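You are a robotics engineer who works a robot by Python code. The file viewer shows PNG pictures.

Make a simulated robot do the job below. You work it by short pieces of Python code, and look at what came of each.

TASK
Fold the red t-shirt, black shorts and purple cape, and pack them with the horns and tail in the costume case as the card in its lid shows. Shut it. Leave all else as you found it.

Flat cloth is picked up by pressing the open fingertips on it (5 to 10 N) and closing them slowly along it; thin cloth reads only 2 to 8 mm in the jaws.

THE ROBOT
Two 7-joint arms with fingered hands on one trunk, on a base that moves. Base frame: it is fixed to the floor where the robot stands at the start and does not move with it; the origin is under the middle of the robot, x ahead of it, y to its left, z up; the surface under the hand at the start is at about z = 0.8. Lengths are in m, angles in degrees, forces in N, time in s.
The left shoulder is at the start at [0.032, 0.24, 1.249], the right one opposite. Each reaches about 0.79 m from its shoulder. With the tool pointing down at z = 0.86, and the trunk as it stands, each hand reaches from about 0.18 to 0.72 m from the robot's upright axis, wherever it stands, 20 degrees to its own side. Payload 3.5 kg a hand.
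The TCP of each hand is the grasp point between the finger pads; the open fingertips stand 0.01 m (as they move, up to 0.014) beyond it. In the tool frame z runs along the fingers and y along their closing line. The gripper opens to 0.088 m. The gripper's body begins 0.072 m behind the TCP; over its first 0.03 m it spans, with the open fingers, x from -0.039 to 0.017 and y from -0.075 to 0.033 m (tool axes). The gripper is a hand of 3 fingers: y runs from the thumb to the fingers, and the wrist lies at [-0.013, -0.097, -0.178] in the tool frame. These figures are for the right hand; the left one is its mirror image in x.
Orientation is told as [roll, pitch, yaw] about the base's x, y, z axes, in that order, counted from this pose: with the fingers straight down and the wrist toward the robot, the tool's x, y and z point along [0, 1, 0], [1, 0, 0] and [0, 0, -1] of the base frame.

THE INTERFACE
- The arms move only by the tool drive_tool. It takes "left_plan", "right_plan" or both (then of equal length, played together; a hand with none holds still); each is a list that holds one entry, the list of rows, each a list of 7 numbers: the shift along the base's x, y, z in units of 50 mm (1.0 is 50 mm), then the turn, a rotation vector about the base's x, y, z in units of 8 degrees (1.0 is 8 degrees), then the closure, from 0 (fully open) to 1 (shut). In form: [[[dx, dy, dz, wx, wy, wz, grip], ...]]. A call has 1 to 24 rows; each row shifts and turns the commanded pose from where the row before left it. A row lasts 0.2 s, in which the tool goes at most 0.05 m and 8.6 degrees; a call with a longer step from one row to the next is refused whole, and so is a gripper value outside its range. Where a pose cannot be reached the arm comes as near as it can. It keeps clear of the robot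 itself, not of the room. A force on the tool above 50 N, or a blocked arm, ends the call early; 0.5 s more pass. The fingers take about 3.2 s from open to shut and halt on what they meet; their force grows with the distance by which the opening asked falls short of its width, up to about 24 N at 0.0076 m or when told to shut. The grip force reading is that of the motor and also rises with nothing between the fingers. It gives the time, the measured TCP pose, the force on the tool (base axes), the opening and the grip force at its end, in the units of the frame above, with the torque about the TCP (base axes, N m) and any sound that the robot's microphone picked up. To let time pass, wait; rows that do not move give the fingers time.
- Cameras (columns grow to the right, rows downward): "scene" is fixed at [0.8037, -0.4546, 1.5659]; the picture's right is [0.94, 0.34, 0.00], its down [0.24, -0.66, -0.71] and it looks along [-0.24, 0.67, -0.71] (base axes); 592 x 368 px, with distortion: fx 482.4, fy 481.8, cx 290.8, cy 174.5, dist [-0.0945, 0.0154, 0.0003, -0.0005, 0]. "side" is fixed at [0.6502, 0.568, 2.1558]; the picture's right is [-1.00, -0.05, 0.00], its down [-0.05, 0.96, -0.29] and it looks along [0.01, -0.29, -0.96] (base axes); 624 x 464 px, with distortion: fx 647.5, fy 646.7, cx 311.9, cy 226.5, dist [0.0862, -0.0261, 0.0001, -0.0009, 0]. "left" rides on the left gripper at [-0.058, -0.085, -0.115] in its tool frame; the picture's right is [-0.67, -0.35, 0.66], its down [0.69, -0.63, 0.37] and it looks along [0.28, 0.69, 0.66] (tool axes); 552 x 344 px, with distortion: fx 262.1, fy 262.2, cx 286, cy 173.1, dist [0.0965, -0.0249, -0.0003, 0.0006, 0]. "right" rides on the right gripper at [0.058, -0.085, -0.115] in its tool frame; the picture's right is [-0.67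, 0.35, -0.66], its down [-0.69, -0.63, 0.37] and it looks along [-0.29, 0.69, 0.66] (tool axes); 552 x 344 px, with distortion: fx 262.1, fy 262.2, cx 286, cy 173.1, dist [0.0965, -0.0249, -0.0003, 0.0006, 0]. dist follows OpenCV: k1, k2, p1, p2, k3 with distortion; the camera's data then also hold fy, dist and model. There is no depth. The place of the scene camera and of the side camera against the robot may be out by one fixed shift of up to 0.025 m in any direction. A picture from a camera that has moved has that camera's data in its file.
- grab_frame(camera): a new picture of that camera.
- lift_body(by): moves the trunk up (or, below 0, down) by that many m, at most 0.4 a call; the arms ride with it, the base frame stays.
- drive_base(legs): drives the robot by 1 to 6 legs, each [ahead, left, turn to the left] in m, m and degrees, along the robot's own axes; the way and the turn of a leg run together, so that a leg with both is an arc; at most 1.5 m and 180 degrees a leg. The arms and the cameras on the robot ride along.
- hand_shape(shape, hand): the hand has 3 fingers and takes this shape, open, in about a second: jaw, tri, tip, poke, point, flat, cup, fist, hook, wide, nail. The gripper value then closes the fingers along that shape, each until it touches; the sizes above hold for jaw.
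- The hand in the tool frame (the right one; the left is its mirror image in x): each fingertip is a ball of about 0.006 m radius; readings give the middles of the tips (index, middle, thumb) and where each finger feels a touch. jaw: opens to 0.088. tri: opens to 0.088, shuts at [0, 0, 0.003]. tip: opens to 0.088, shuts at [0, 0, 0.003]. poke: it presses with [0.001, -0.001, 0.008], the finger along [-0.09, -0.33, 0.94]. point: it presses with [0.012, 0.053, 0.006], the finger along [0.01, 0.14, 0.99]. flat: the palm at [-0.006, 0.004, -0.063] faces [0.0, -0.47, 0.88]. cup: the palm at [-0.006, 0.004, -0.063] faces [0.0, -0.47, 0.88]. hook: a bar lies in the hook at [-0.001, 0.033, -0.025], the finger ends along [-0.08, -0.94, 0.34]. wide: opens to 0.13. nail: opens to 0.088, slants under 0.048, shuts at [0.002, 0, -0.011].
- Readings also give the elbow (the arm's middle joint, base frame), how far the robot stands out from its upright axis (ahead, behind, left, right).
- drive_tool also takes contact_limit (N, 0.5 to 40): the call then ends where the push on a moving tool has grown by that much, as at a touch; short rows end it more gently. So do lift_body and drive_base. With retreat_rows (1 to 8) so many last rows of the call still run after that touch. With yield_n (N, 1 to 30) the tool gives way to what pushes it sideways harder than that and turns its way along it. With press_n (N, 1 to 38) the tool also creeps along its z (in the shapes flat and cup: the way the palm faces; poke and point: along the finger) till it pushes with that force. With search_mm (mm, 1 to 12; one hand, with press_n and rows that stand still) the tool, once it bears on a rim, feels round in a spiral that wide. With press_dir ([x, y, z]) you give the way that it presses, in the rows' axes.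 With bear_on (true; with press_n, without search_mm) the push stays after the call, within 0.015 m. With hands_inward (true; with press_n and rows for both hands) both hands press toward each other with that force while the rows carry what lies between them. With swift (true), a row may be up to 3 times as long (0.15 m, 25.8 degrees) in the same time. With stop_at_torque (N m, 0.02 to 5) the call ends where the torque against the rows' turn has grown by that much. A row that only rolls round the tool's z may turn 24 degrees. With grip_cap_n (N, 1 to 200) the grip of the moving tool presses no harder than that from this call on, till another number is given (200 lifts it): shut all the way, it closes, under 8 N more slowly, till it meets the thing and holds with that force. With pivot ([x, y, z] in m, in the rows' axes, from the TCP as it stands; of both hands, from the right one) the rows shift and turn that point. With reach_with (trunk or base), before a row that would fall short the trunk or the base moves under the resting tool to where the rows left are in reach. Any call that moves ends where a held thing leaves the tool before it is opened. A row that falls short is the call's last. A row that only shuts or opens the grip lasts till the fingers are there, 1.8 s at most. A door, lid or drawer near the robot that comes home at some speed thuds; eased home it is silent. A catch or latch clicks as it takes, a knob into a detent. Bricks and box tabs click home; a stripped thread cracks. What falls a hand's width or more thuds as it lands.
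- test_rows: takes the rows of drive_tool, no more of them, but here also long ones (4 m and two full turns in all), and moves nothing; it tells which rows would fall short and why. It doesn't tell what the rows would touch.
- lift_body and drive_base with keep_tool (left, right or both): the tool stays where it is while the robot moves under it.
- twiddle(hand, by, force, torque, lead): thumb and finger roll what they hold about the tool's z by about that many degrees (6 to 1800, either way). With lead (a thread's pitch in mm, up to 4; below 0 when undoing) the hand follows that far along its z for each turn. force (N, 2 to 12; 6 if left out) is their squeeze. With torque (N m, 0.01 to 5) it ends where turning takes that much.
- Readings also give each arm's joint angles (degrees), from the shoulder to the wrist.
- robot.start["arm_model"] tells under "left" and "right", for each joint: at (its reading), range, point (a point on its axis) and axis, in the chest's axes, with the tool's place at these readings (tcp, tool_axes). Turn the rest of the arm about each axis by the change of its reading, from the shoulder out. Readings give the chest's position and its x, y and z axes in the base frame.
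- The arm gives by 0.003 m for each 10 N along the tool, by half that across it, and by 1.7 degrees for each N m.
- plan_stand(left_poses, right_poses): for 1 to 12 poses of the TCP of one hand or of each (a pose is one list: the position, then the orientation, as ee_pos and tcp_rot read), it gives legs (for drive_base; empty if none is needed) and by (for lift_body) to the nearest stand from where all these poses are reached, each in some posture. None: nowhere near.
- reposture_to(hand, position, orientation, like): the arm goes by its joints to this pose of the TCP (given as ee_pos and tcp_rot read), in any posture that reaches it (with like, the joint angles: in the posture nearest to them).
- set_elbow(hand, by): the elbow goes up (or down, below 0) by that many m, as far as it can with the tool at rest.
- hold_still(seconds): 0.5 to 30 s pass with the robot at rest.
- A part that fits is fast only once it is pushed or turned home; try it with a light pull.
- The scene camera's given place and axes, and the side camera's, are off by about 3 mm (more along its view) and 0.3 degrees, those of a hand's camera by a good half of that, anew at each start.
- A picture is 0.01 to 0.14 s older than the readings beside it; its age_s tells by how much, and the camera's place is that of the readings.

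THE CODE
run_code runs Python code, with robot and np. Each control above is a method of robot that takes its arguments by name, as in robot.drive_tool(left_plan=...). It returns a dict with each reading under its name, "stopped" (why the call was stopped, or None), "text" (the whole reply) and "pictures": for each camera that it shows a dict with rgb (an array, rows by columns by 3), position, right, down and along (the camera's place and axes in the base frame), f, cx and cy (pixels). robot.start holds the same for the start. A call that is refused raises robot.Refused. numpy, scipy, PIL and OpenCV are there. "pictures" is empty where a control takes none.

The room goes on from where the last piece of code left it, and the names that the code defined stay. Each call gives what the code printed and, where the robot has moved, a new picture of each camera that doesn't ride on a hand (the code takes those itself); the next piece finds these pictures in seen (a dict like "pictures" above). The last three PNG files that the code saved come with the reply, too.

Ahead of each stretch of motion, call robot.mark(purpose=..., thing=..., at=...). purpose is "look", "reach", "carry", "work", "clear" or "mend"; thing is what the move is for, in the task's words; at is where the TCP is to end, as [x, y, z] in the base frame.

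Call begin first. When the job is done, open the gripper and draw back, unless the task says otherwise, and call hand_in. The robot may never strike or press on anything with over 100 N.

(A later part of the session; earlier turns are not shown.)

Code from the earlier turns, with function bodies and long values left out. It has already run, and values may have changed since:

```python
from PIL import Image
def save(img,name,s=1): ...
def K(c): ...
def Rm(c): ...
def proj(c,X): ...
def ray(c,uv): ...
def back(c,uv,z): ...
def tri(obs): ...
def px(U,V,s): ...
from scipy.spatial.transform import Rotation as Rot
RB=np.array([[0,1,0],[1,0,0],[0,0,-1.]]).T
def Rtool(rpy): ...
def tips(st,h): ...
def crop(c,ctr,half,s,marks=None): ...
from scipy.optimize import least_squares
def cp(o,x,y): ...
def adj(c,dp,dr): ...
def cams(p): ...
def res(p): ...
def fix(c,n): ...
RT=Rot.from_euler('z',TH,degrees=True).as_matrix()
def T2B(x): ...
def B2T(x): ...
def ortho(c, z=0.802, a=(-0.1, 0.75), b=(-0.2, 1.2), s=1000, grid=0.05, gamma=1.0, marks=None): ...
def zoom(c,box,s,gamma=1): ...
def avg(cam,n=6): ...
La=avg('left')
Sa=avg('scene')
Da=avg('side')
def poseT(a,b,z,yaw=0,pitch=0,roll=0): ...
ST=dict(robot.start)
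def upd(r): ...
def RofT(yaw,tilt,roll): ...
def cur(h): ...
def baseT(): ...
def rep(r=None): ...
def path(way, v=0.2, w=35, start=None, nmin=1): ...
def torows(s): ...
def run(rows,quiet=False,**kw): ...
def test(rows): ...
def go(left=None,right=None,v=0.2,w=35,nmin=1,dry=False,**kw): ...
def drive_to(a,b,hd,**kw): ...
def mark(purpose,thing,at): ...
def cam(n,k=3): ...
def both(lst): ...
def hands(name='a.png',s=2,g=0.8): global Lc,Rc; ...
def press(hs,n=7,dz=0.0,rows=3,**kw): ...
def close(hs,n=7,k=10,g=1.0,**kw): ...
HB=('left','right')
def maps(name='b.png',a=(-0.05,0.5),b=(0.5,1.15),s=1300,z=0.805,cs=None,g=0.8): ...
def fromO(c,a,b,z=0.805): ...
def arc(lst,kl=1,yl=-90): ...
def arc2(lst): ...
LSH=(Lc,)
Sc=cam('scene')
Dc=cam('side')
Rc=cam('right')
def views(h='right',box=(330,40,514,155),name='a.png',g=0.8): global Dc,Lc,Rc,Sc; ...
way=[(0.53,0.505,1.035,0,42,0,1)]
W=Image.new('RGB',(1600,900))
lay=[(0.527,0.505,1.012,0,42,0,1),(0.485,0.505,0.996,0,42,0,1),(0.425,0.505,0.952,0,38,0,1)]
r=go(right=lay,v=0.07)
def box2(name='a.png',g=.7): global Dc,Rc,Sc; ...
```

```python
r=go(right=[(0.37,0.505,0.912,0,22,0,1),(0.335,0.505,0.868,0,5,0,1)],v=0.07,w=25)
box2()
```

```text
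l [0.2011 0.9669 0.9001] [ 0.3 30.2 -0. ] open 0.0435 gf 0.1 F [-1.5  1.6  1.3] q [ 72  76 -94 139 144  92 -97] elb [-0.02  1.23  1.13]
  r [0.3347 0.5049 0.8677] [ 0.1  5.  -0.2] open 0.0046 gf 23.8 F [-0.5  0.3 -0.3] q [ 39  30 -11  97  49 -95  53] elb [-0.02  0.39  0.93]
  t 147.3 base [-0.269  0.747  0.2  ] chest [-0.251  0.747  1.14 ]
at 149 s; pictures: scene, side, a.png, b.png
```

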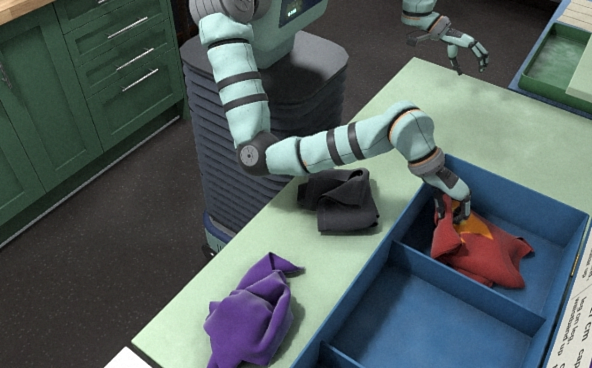

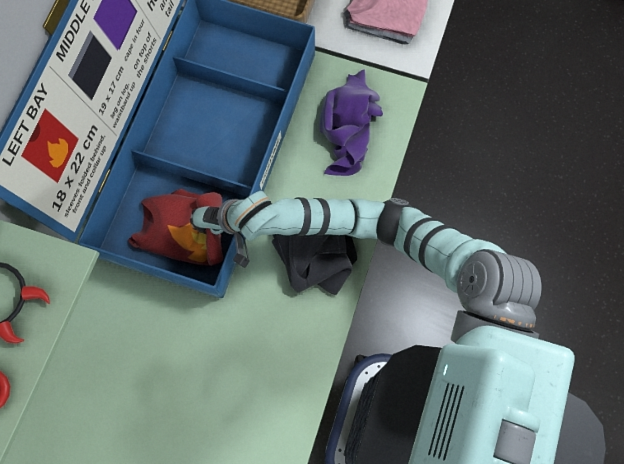

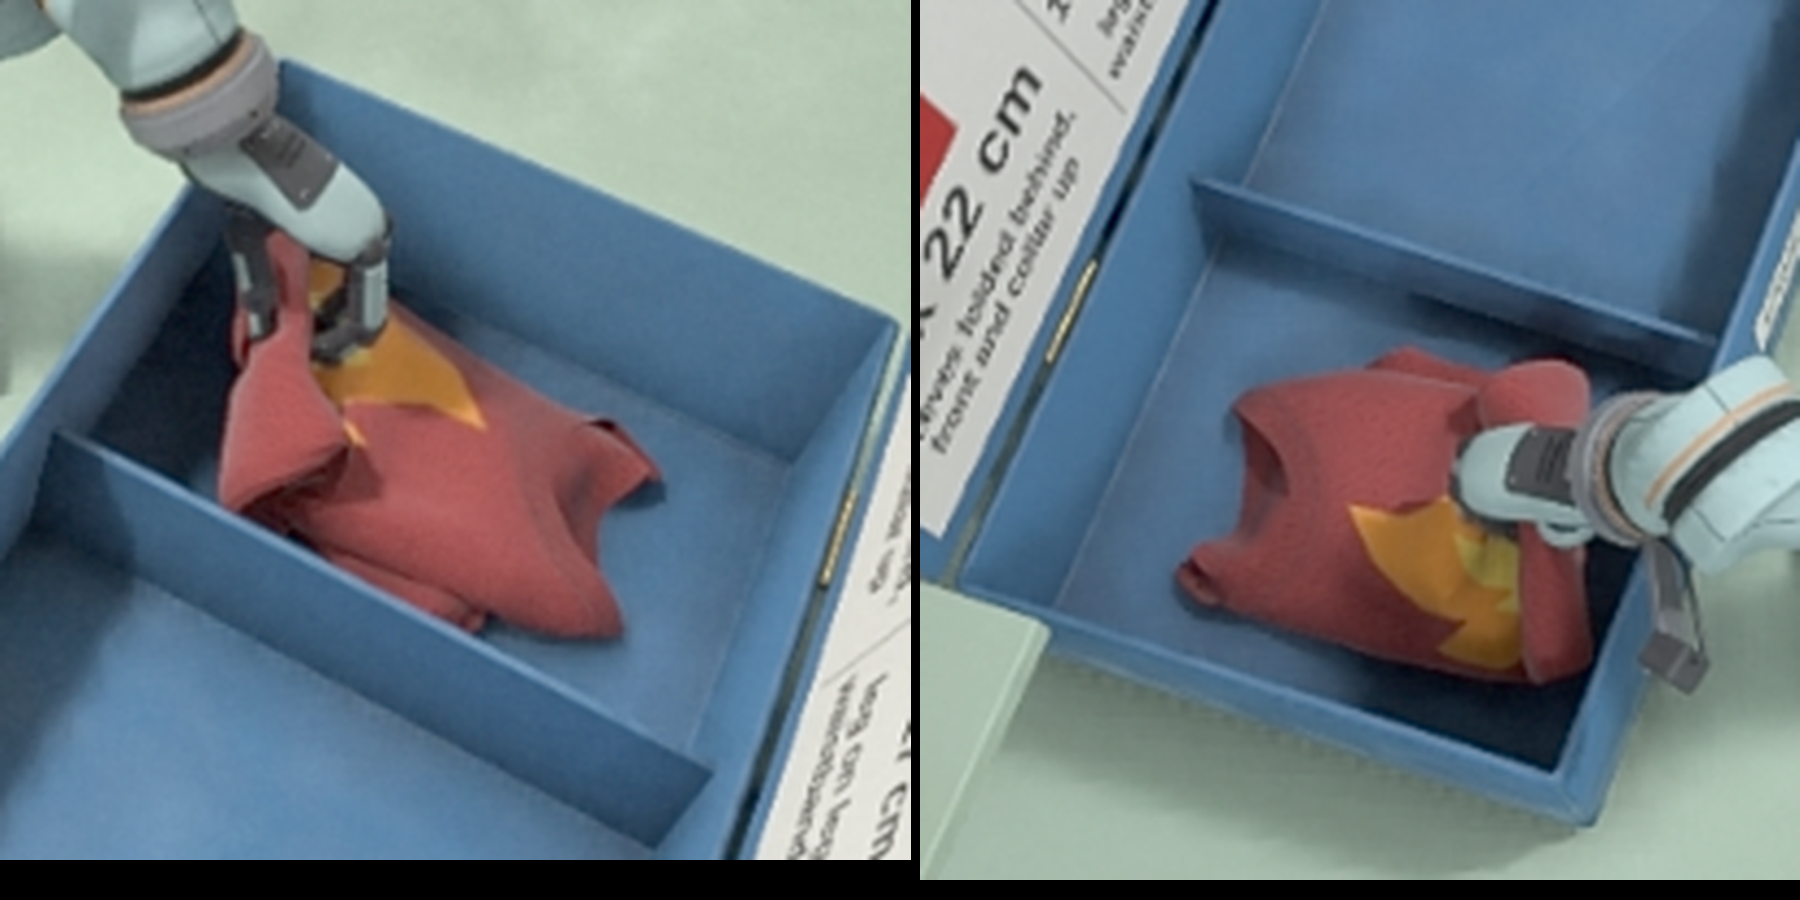

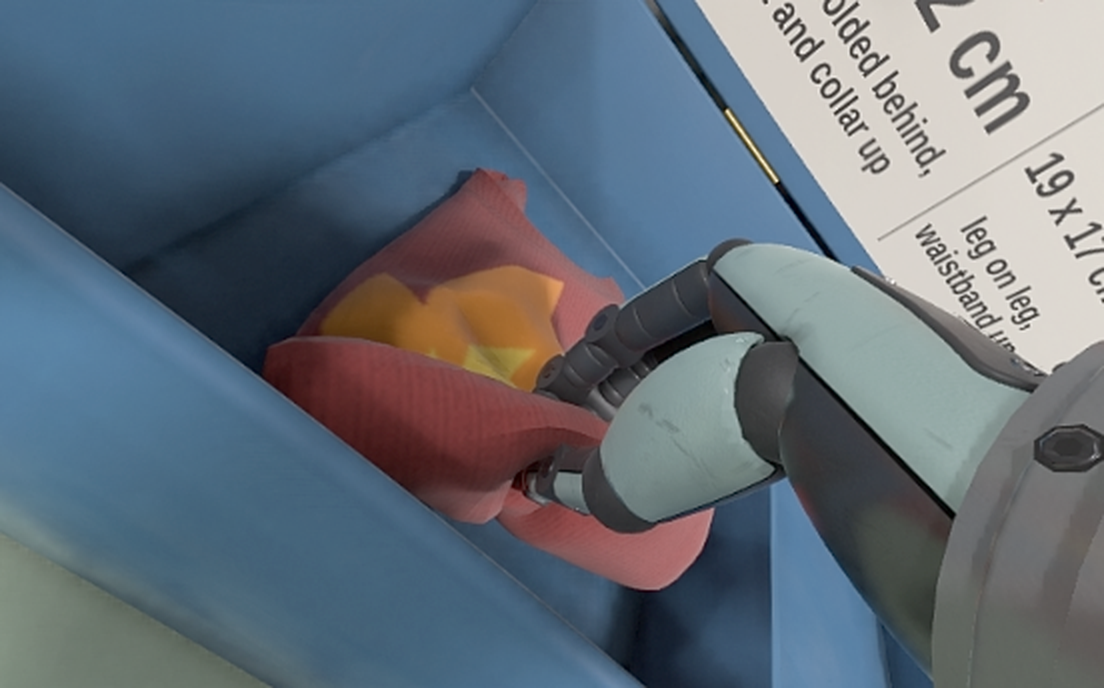

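```python
r=go(right=[(0.34,0.505,0.852,0,0,0,1)],v=0.05,quiet=True)
mark('clear','red t-shirt',[0.33,0.505,0.95])
r=go(right=[(0.338,0.505,0.854,0,-2,0,.55)],v=0.05,nmin=7,quiet=True)
box2()
def boxmap(name='c.png',z=0.825,b=(0.35,0.66),cs=None):
    maps(name,a=(0.25,0.6),b=b,s=2400,z=z,cs=cs or (Dc,Sc),g=0.7)
boxmap()
```

```text
at 154 s; pictures: scene, side, a.png, b.png, c.png
```

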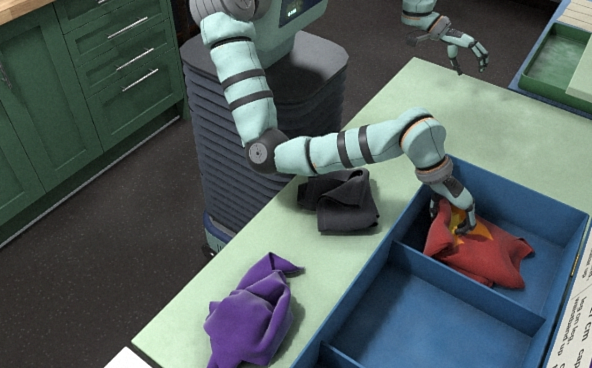

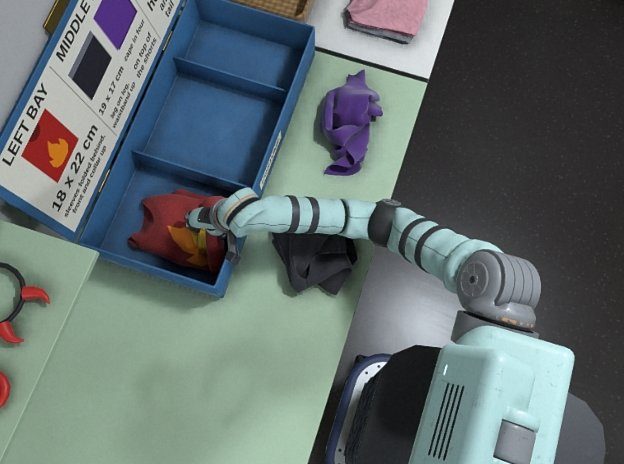

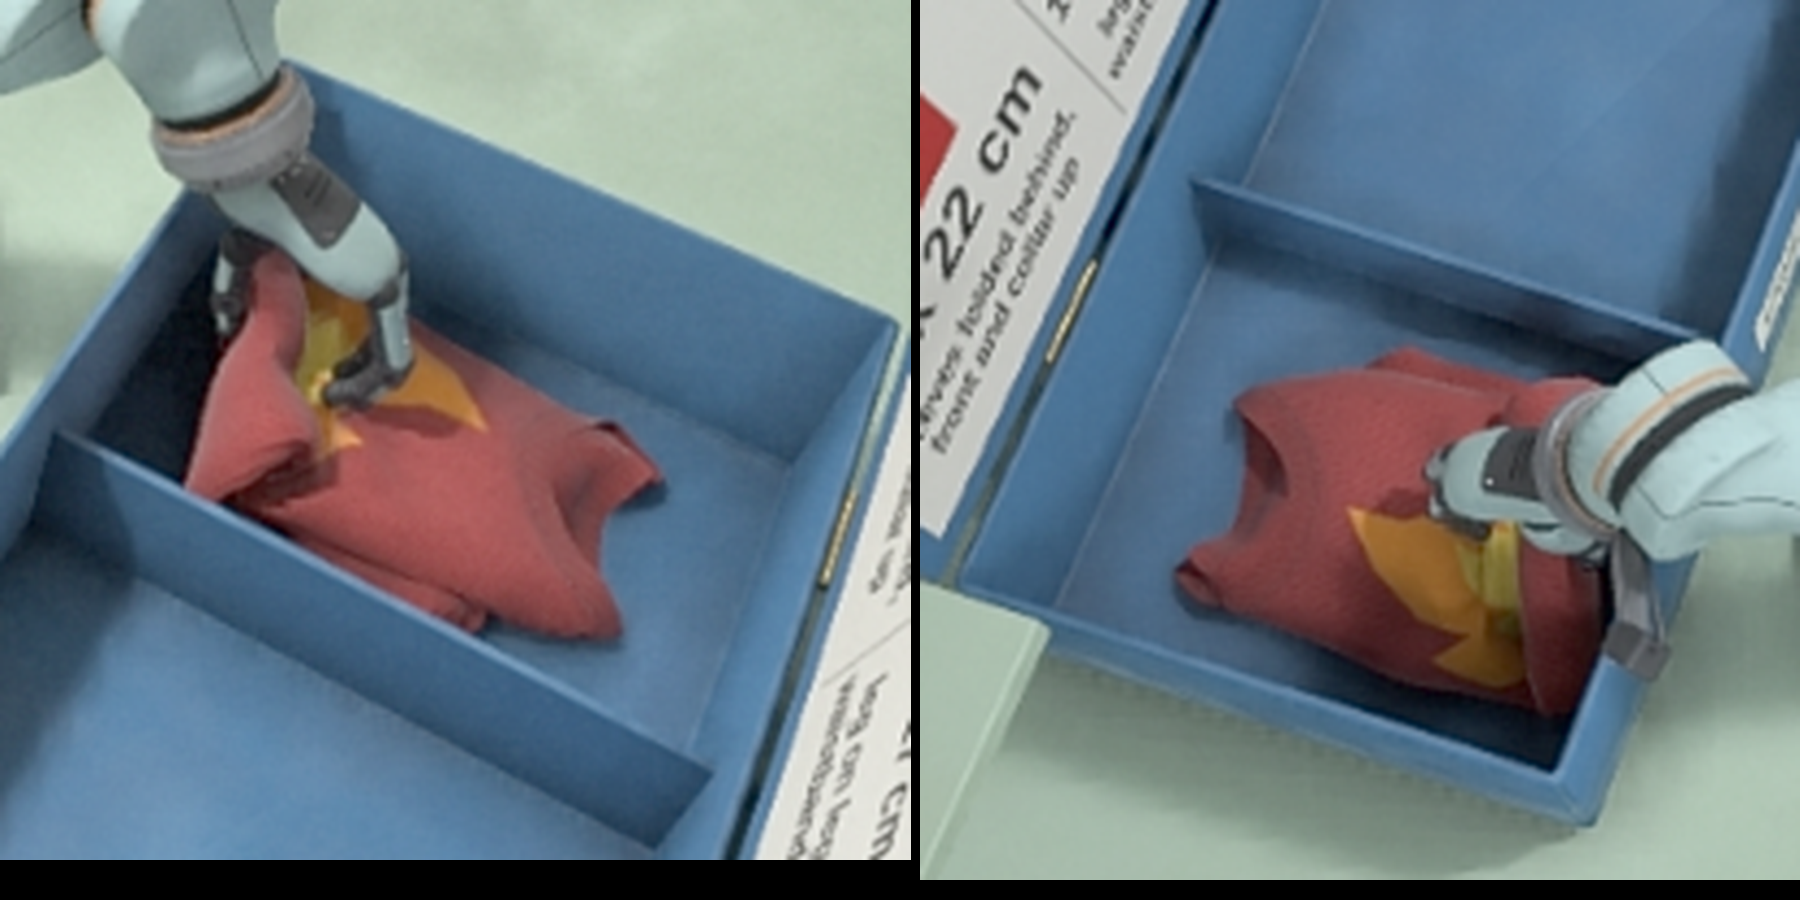

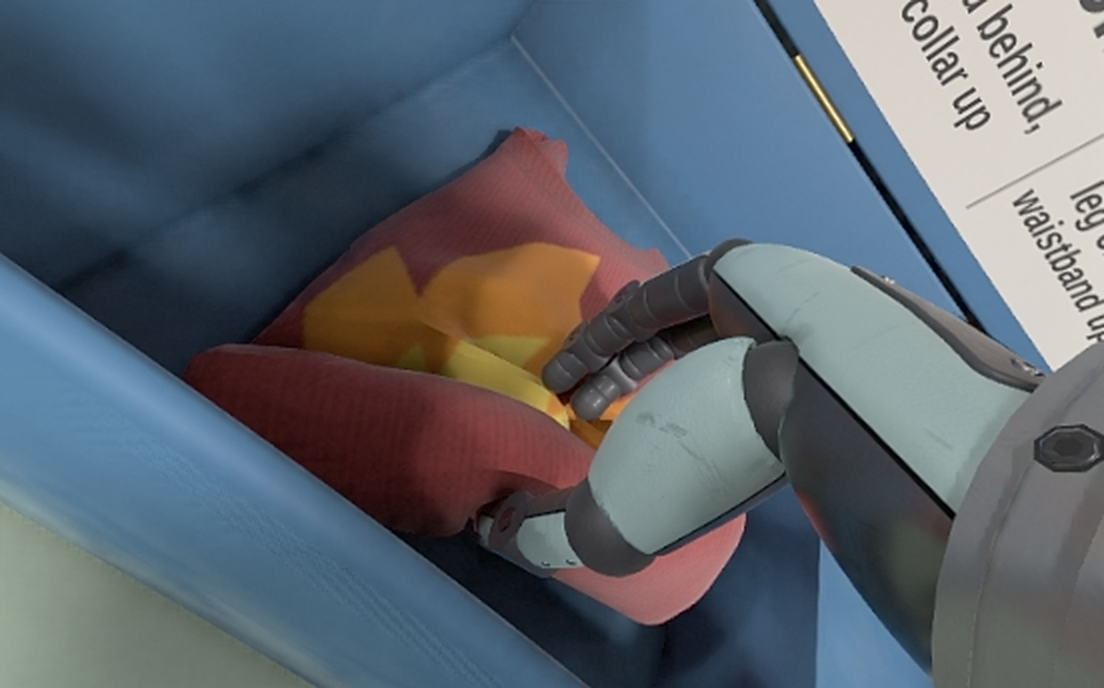

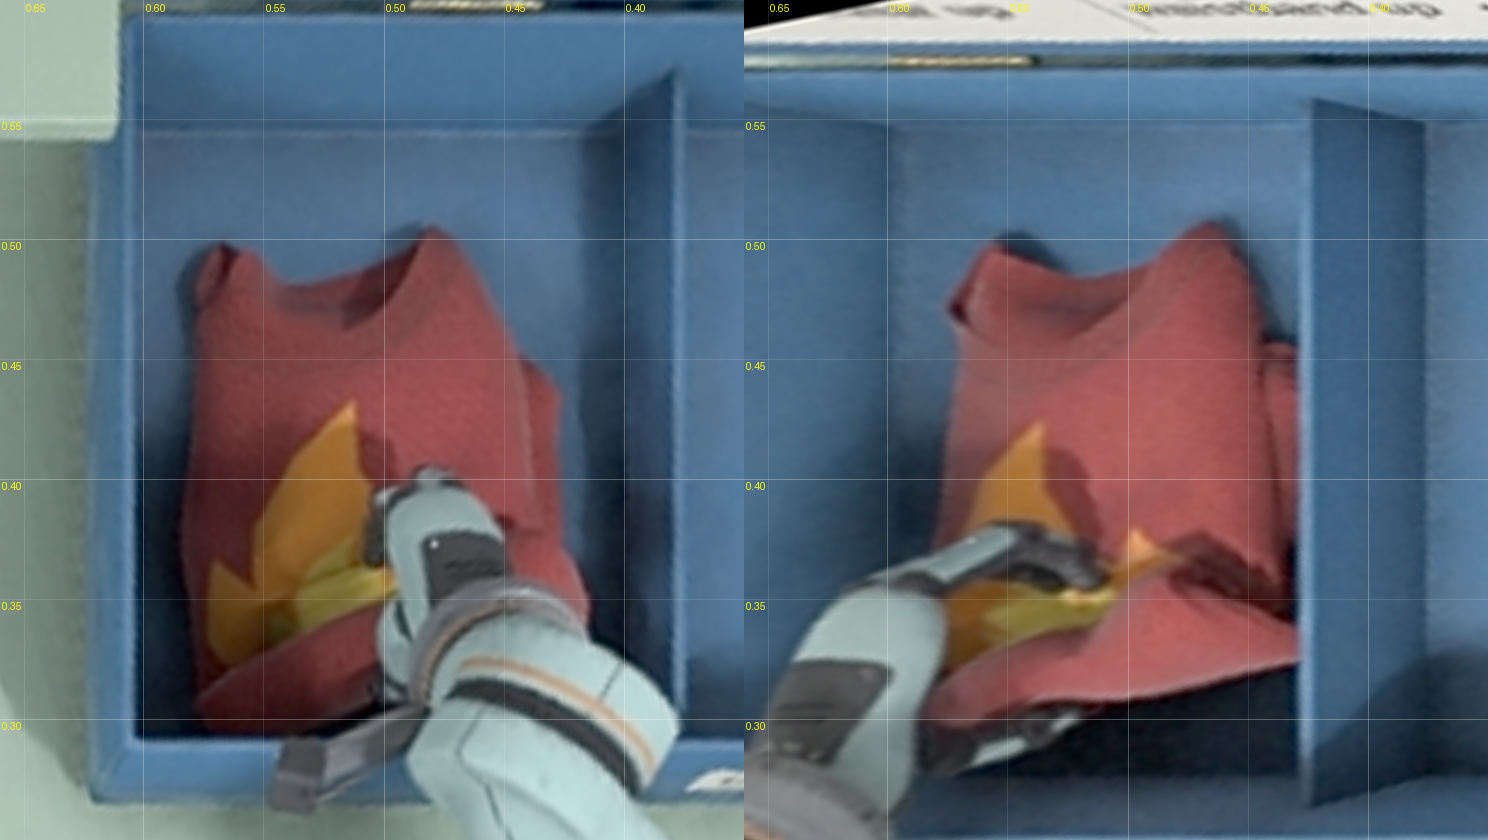

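```python
r=go(right=[(0.338,0.505,0.9,0,-4,0,.55),(0.33,0.47,0.96,0,-4,10,.5)],v=0.12,quiet=True)
mark('mend','red t-shirt',[0.35,0.45,0.85])
r=drive_to(-0.268,0.52,0,keep_tool='right')
box2();boxmap(cs=(Dc,Sc),z=0.84)
```

```text
l [0.2028 0.74   0.9001] [ 0.2 30.2 -0.1] open 0.0435 gf 0.1 F [-1.1  0.9  2.3] q [ 72  76 -94 139 144  92 -97] elb [-0.02  1.    1.13]
  r [0.3304 0.4724 0.9599] [ 0.2 -4.5 10.1] open 0.0424 gf 0.0 F [-0.2  0.9 -1.3] q [  62   15  -19   88   64 -120   83] elb [0.06 0.27 0.98]
  t 160.4 base [-0.269  0.519  0.   ] chest [-0.249  0.52   1.14 ]
at 160 s; pictures: scene, side, a.png, b.png, c.png
```

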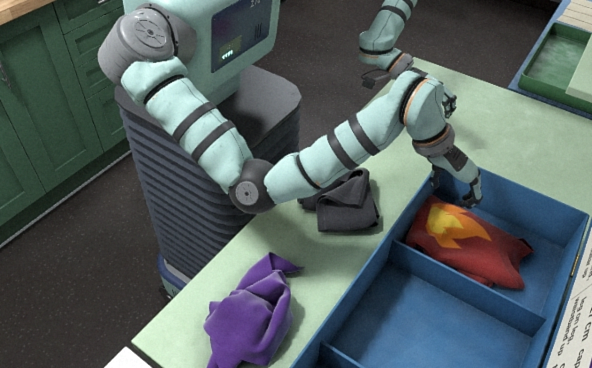

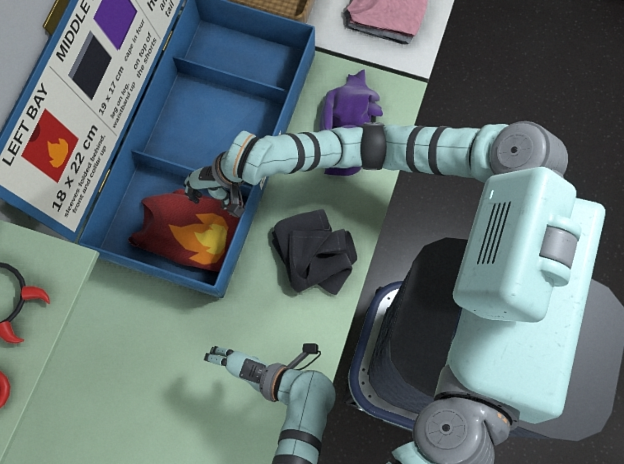

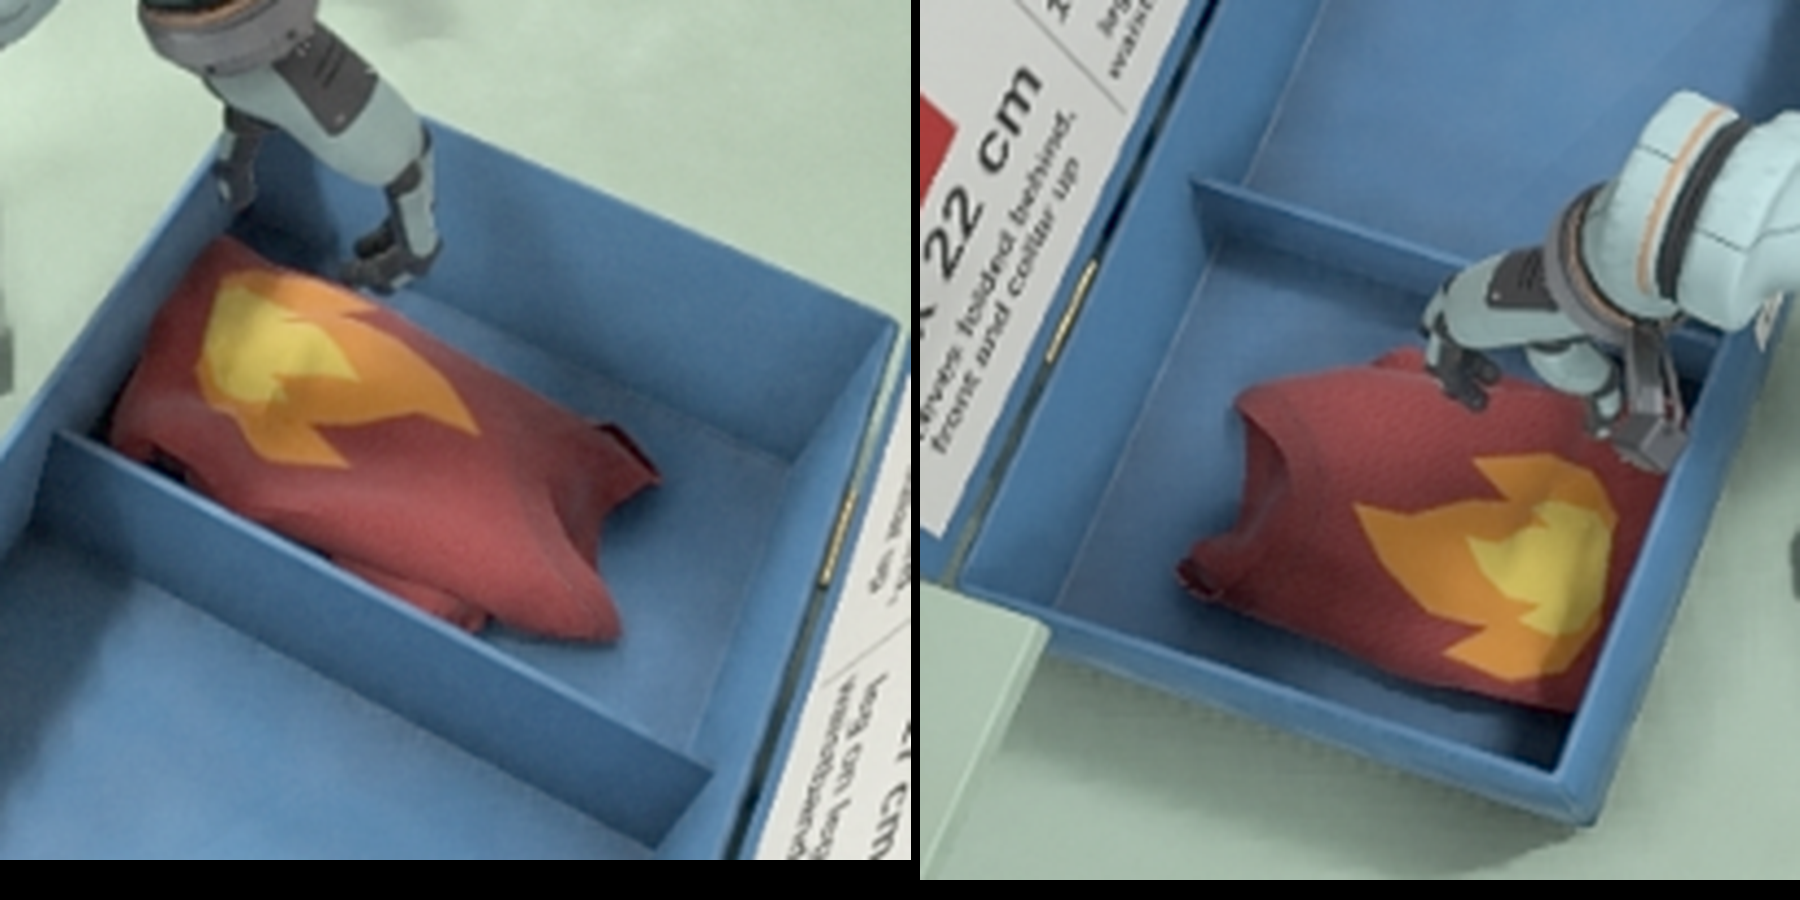

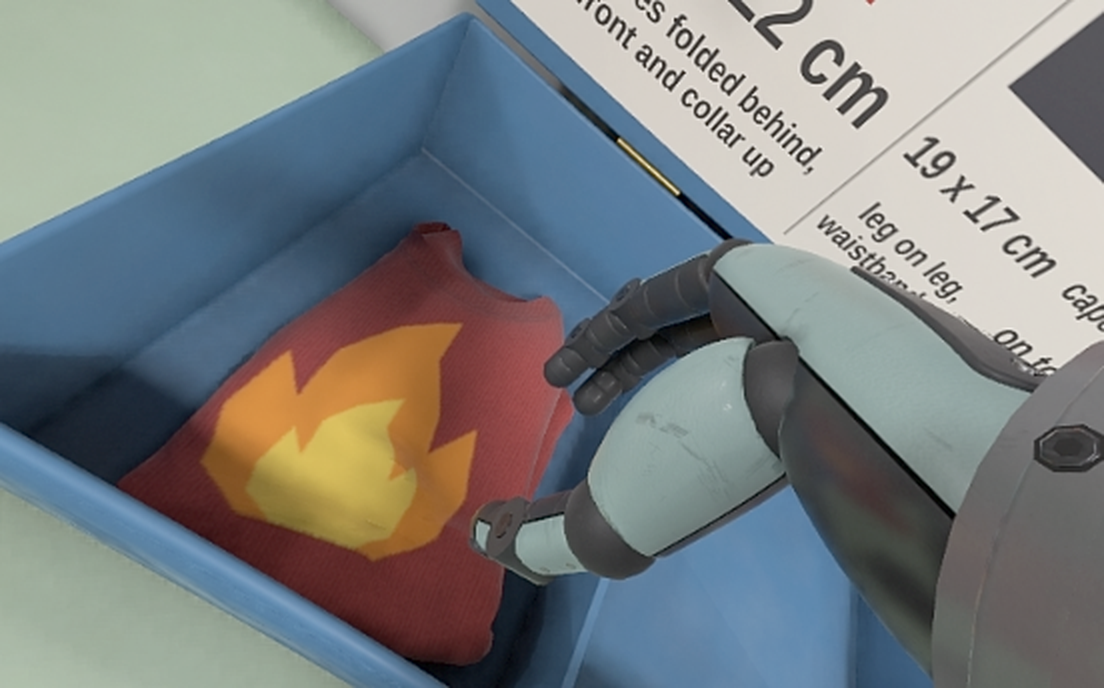

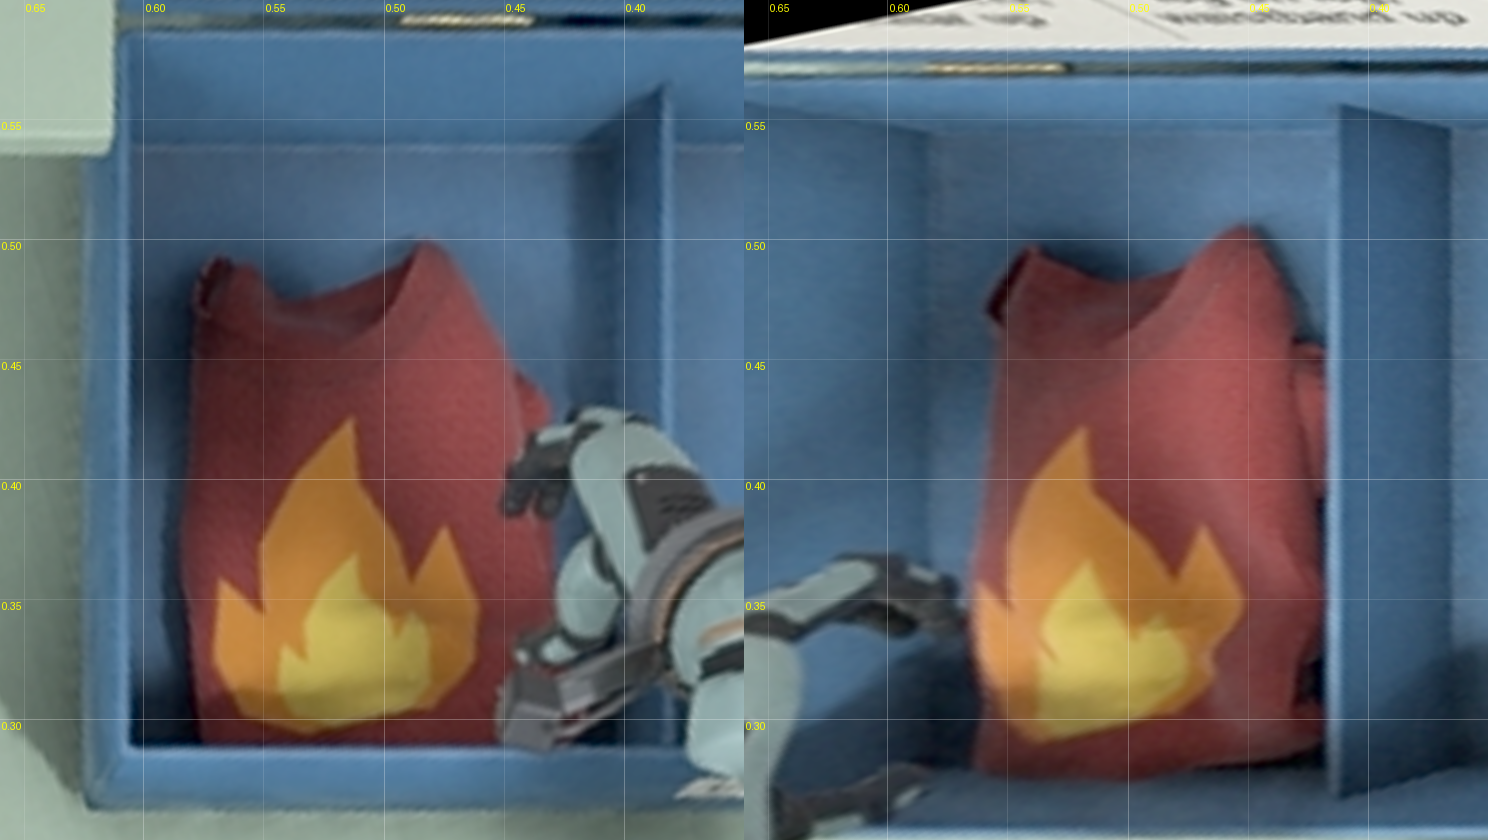

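```python
def fo(c,a,b,z): return proj(c,T2B([a,b,z]))[0]
def o2(x,y,x0=0,s=2400,a1=0.6,b1=0.66): return (a1-y/s,b1-(x-x0)/s)
P3={'tip':((353,418),(1085,427),(461,324)),'Rtip':((444,526),(1202,528),(476,430)),'Ltip':((220,578),(975,583),(291,351)),'ytip':((355,555),(1087,560),(405,400)),'collarR':((428,241),(1248,226),(545,298)),'collarL':((218,257),(1031,247),(440,225))}
for k,(d,s,h) in P3.items():
    X,e=tri([(Dc,fo(Dc,*o2(*d),0.84)),(Sc,fo(Sc,*o2(*s,744),0.84)),(Rc,px(*h,2))]);print(k,B2T(X),e)
Lc=cam('left');zoom(Lc,(0,0,552,344),2,.7).save('a.png')
zoom(cam('scene',8),(390,180,550,310),8,.6).save('b.png')
```

```text
tip [0.4235 0.5154 0.8453] [array([0. , 0.7]), array([ 1.1, -0.5]), array([1.2, 2.3])]
Rtip [0.3817 0.475  0.8356] [array([-0. ,  0.5]), array([ 1.4, -0.2]), array([0.6, 2.7])]
Ltip [0.3589 0.5677 0.8381] [array([ 0.4, -0. ]), array([ 1.3, -0.2]), array([-0.5,  2. ])]
ytip [0.368  0.5137 0.8452] [array([-0.4,  0.1]), array([ 0.7, -0.3]), array([0. , 2.3])]
collarR [0.5107 0.4789 0.8092] [array([-0.6,  2. ]), array([ 1.4, -0.9]), array([2.8, 3.6])]
collarL [0.5005 0.5672 0.8142] [array([0.4, 1.4]), array([ 0.8, -0.5]), array([2.4, 1.5])]
at 160 s; pictures: a.png, b.png
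```

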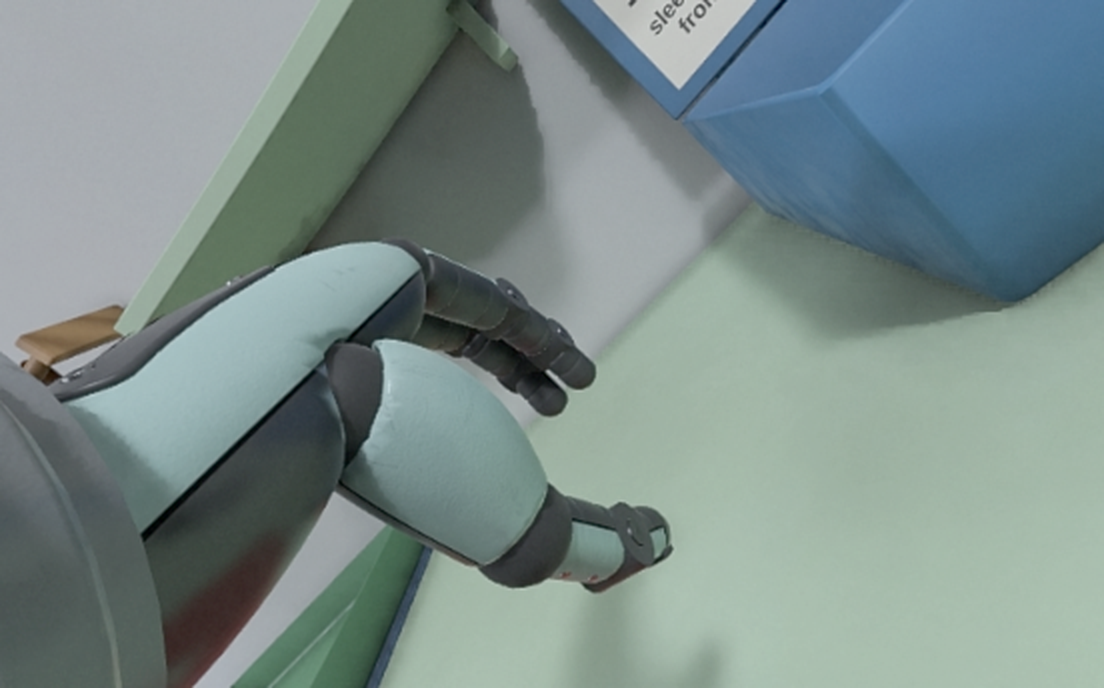

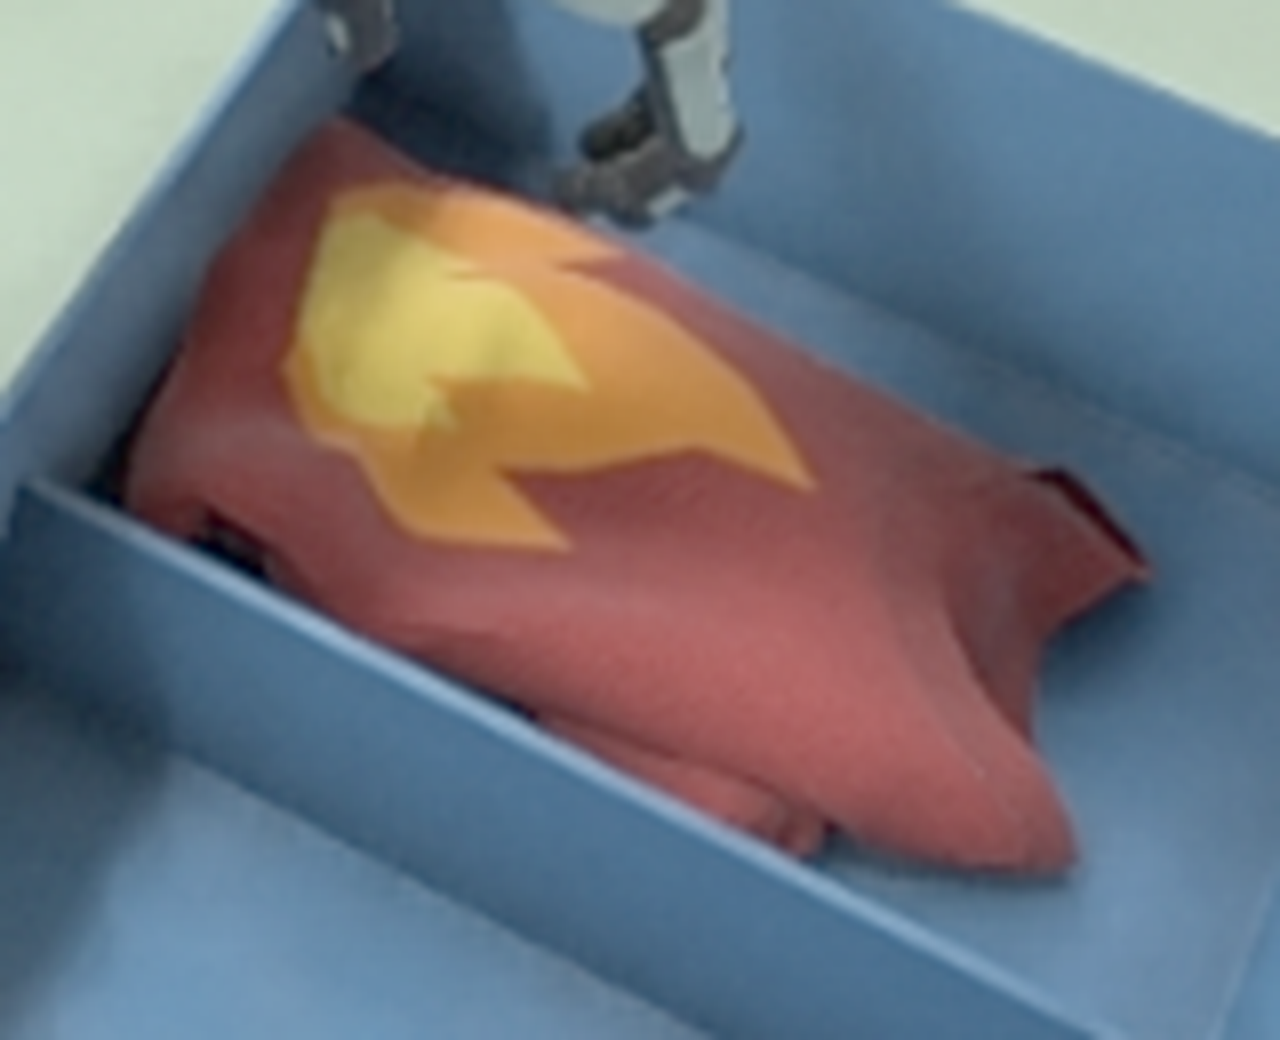

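```python
AM=robot.start['arm_model']
def chestT(st=None):
    st=st or ST
    return B2T(st['chest position']),RT.T@np.array(st['chest axes']).T
def fk(h,q,ch=None):
    m=AM[h];R=np.eye(3);t=np.zeros(3);pts=[]
    for i in range(7):
        pnt=np.array(m['point'][i]);ax=np.array(m['axis'][i]);pts.append(R@pnt+t)
        Ri=Rot.from_rotvec(ax/np.linalg.norm(ax)*np.radians(q[i]-m['at'][i])).as_matrix()
        t=R@(pnt-Ri@pnt)+t;R=R@Ri
    cp_,cR=ch or chestT()
    return cR@(R@np.array(m['tcp'])+t)+cp_,cR@R@np.array(m['tool_axes']).T,np.array(pts)@cR.T+cp_
def RtoolT(y,t,r_): return Rot.from_euler('ZYX',[y,-t,r_],degrees=True).as_matrix()@RB
QN={'left':np.array([35,30,-25,105,45,-95,70.]),'right':np.array([35,20,-20,105,40,-95,55.])}
def ik(h,pose,q0=None,ch=None,wq=2e-4):
    q0=QN[h] if q0 is None else np.array(q0,float);Rd=RtoolT(*pose[3:6]);rg=np.array(AM[h]['range'])
    def f(q):
        p_,R,_=fk(h,q,ch);return np.r_[(p_-pose[:3])*10,Rot.from_matrix(R@Rd.T).as_rotvec()*2,(q-q0)*wq]
    s=least_squares(f,np.clip(q0,rg[:,0]+3,rg[:,1]-3),bounds=(rg[:,0]+2,rg[:,1]-2))
    e=f(s.x);return np.round(s.x),round(np.linalg.norm(e[:3])/10,4),round(np.degrees(np.linalg.norm(e[3:6])/2),1),np.round(fk(h,s.x,ch)[2][3],2)
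for h in HB: print(fk(h,ST[h+'_joint angles'])[0],cur(h)[:3])
W=Image.new('RGB',(1800,900))
W.paste(zoom(LSH[0],(275,70,465,225),4.7,0.45),(0,0));W.paste(ortho(cam('side',8),z=0.84,a=(0,0.25),b=(0.34,0.59),s=3600,gamma=0.45),(900,0));W.save('a.png')
```

```text
[0.2012 0.7398 0.9019] [0.2028 0.74   0.9001]
[0.3288 0.4717 0.9625] [0.3304 0.4724 0.9599]
at 160 s; pictures: a.png
```

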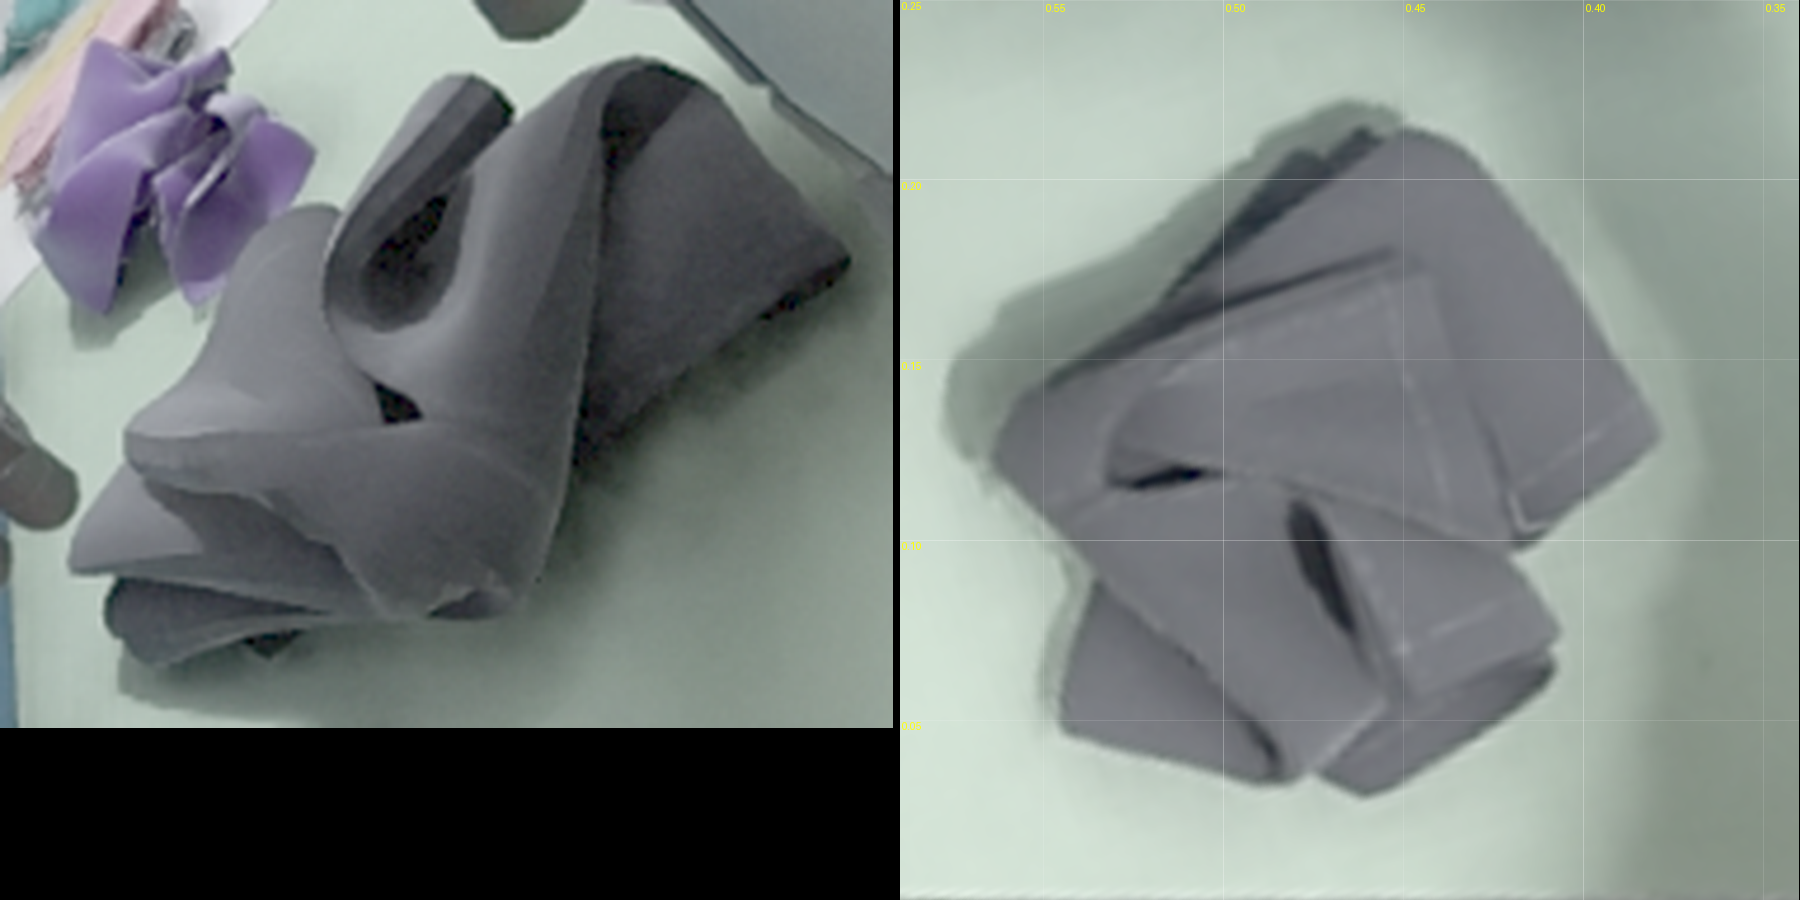

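```python
def zz(x,y,o,s): return [o[0]+(x+.5)/s-.5,o[1]+(y+.5)/s-.5]
F={'A corner':((285,320),(615,455),(352,150)),'A hem fold':((640,330),(265,410),(640,345)),'B corner':((770,505),None,(480,570)),'B tip':((510,530),None,(290,425)),'crotch':((410,750),None,(135,550)),'lowcorner':((570,130),(272,652),(790,140)),'near':((685,897),None,(255,850))}
for k,(d,s,l_) in F.items():
    o=[(Da,zz(*d,(260,195),9)),(La,zz(*l_,(280,85),7.5))]
    if s: o.append((Sa,zz(*s,(285,150),8)))
    X,e=tri(o);print(k,B2T(X),e)
for pose in ((0.15,0.72,1.0,-45,50,0),(0.12,0.62,0.92,-70,50,0),(0.12,0.55,0.88,-90,45,0),(0.12,0.70,0.98,-30,10,0)):
    print(pose,ik('left',np.array(pose)))
for pose in ((0.15,0.46,0.85,0,0,0),(0.15,0.46,0.85,20,0,0),(0.15,0.46,1.25,0,30,0),(0.15,0.46,1.25,45,45,0)):
    print(pose,ik('right',np.array(pose)))
```

```text
A corner [0.1787 0.4461 0.845 ] [array([-1.1, -0.1]), array([-0.2,  0.3]), array([-1.2, -0.1])]
A hem fold [0.0971 0.4154 0.8308] [array([ 0.9, -0.8]), array([-4.1,  0.9]), array([-1. ,  1.9])]
B corner [0.056  0.4521 0.8444] [array([-0., -0.]), array([-0.,  0.])]
B tip [0.1106 0.4782 0.8518] [array([-0.1, -0.2]), array([-0.1,  0.3])]
crotch [0.1171 0.5313 0.8392] [array([-0.2, -0.4]), array([-0.1,  0.4])]
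lowcorner [0.1323 0.3693 0.8133] [array([-0.5, -0.6]), array([0.1, 0.9]), array([-0.1, -0.3])]
near [0.0481 0.5378 0.8076] [array([-0.2, -0.3]), array([-0.1,  0.4])]
(0.15, 0.72, 1.0, -45, 50, 0) (array([  6.,  16.,  21., 137.,  99., -77., -11.]), np.float64(0.0), np.float64(0.0), array([-0.19,  0.85,  0.85]))
(0.12, 0.62, 0.92, -70, 50, 0) (array([  6.,   5.,  10., 123., 113., -94., -29.]), np.float64(0.0), np.float64(0.0), array([-0.19,  0.79,  0.83]))
(0.12, 0.55, 0.88, -90, 45, 0) (array([  17.,    4.,   -1.,  108.,  118., -106.,  -31.]), np.float64(0.0), np.float64(0.0), array([-0.14,  0.77,  0.84]))
(0.12, 0.7, 0.98, -30, 10, 0) (array([  29.,   38.,   -0.,  142.,   96., -124.,   63.]), np.float64(0.0145), np.float64(3.8), array([-0.07,  0.93,  0.93]))
(0.15, 0.46, 0.85, 0, 0, 0) (array([  20.,   -4.,  -27.,  124.,   27., -128.,   70.]), np.float64(0.0), np.float64(0.0), array([-0.13,  0.32,  0.85]))
(0.15, 0.46, 0.85, 20, 0, 0) (array([  25.,   11.,  -28.,  126.,   48., -122.,   63.]), np.float64(0.0), np.float64(0.0), array([-0.1 ,  0.25,  0.85]))
(0.15, 0.46, 1.25, 0, 30, 0) (array([  78.,  -21.,   -5.,  131.,   29., -162.,   66.]), np.float64(0.0238), np.float64(8.9), array([0.03, 0.46, 1.04]))
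(0.15, 0.46, 1.25, 45, 45, 0) (array([  70.,   42.,   -5.,  137.,   88., -100.,   68.]), np.float64(0.0), np.float64(0.0), array([0.07, 0.15, 1.08]))
at 160 s; pictures: none, as the robot has not moved
```

```python
mark('reach','black shorts',[0.156,0.459,0.84])
way=[(0.22,0.462,0.955,15,-10,3,.5),(0.16,0.46,0.9,25,-15,0,.5),(0.158,0.46,0.878,25,-15,0,.5)]
if go(right=way,dry=True): r=go(right=way,v=0.15)
views(box=(270,130,430,240),g=0.55)
```

```text
TEST n=7 k=1 ['every row is in reach']
  l [0.2027 0.7402 0.9002] [ 0.2 30.2 -0.1] open 0.0435 gf 0.0 F [-0.7  0.2  0.7] q [ 72  76 -94 139 144  92 -97] elb [-0.02  1.    1.13]
  r [0.158  0.4598 0.8782] [ 24.8 -15.   -0.1] open 0.0424 gf 0.3 F [ 0.4  1.8 -0.6] q [  48   26  -36  118   88 -135   89] elb [0.01 0.2  0.94]
  t 162.7 base [-0.269  0.519  0.   ] chest [-0.25   0.521  1.14 ]
at 163 s; pictures: scene, side, a.png
```

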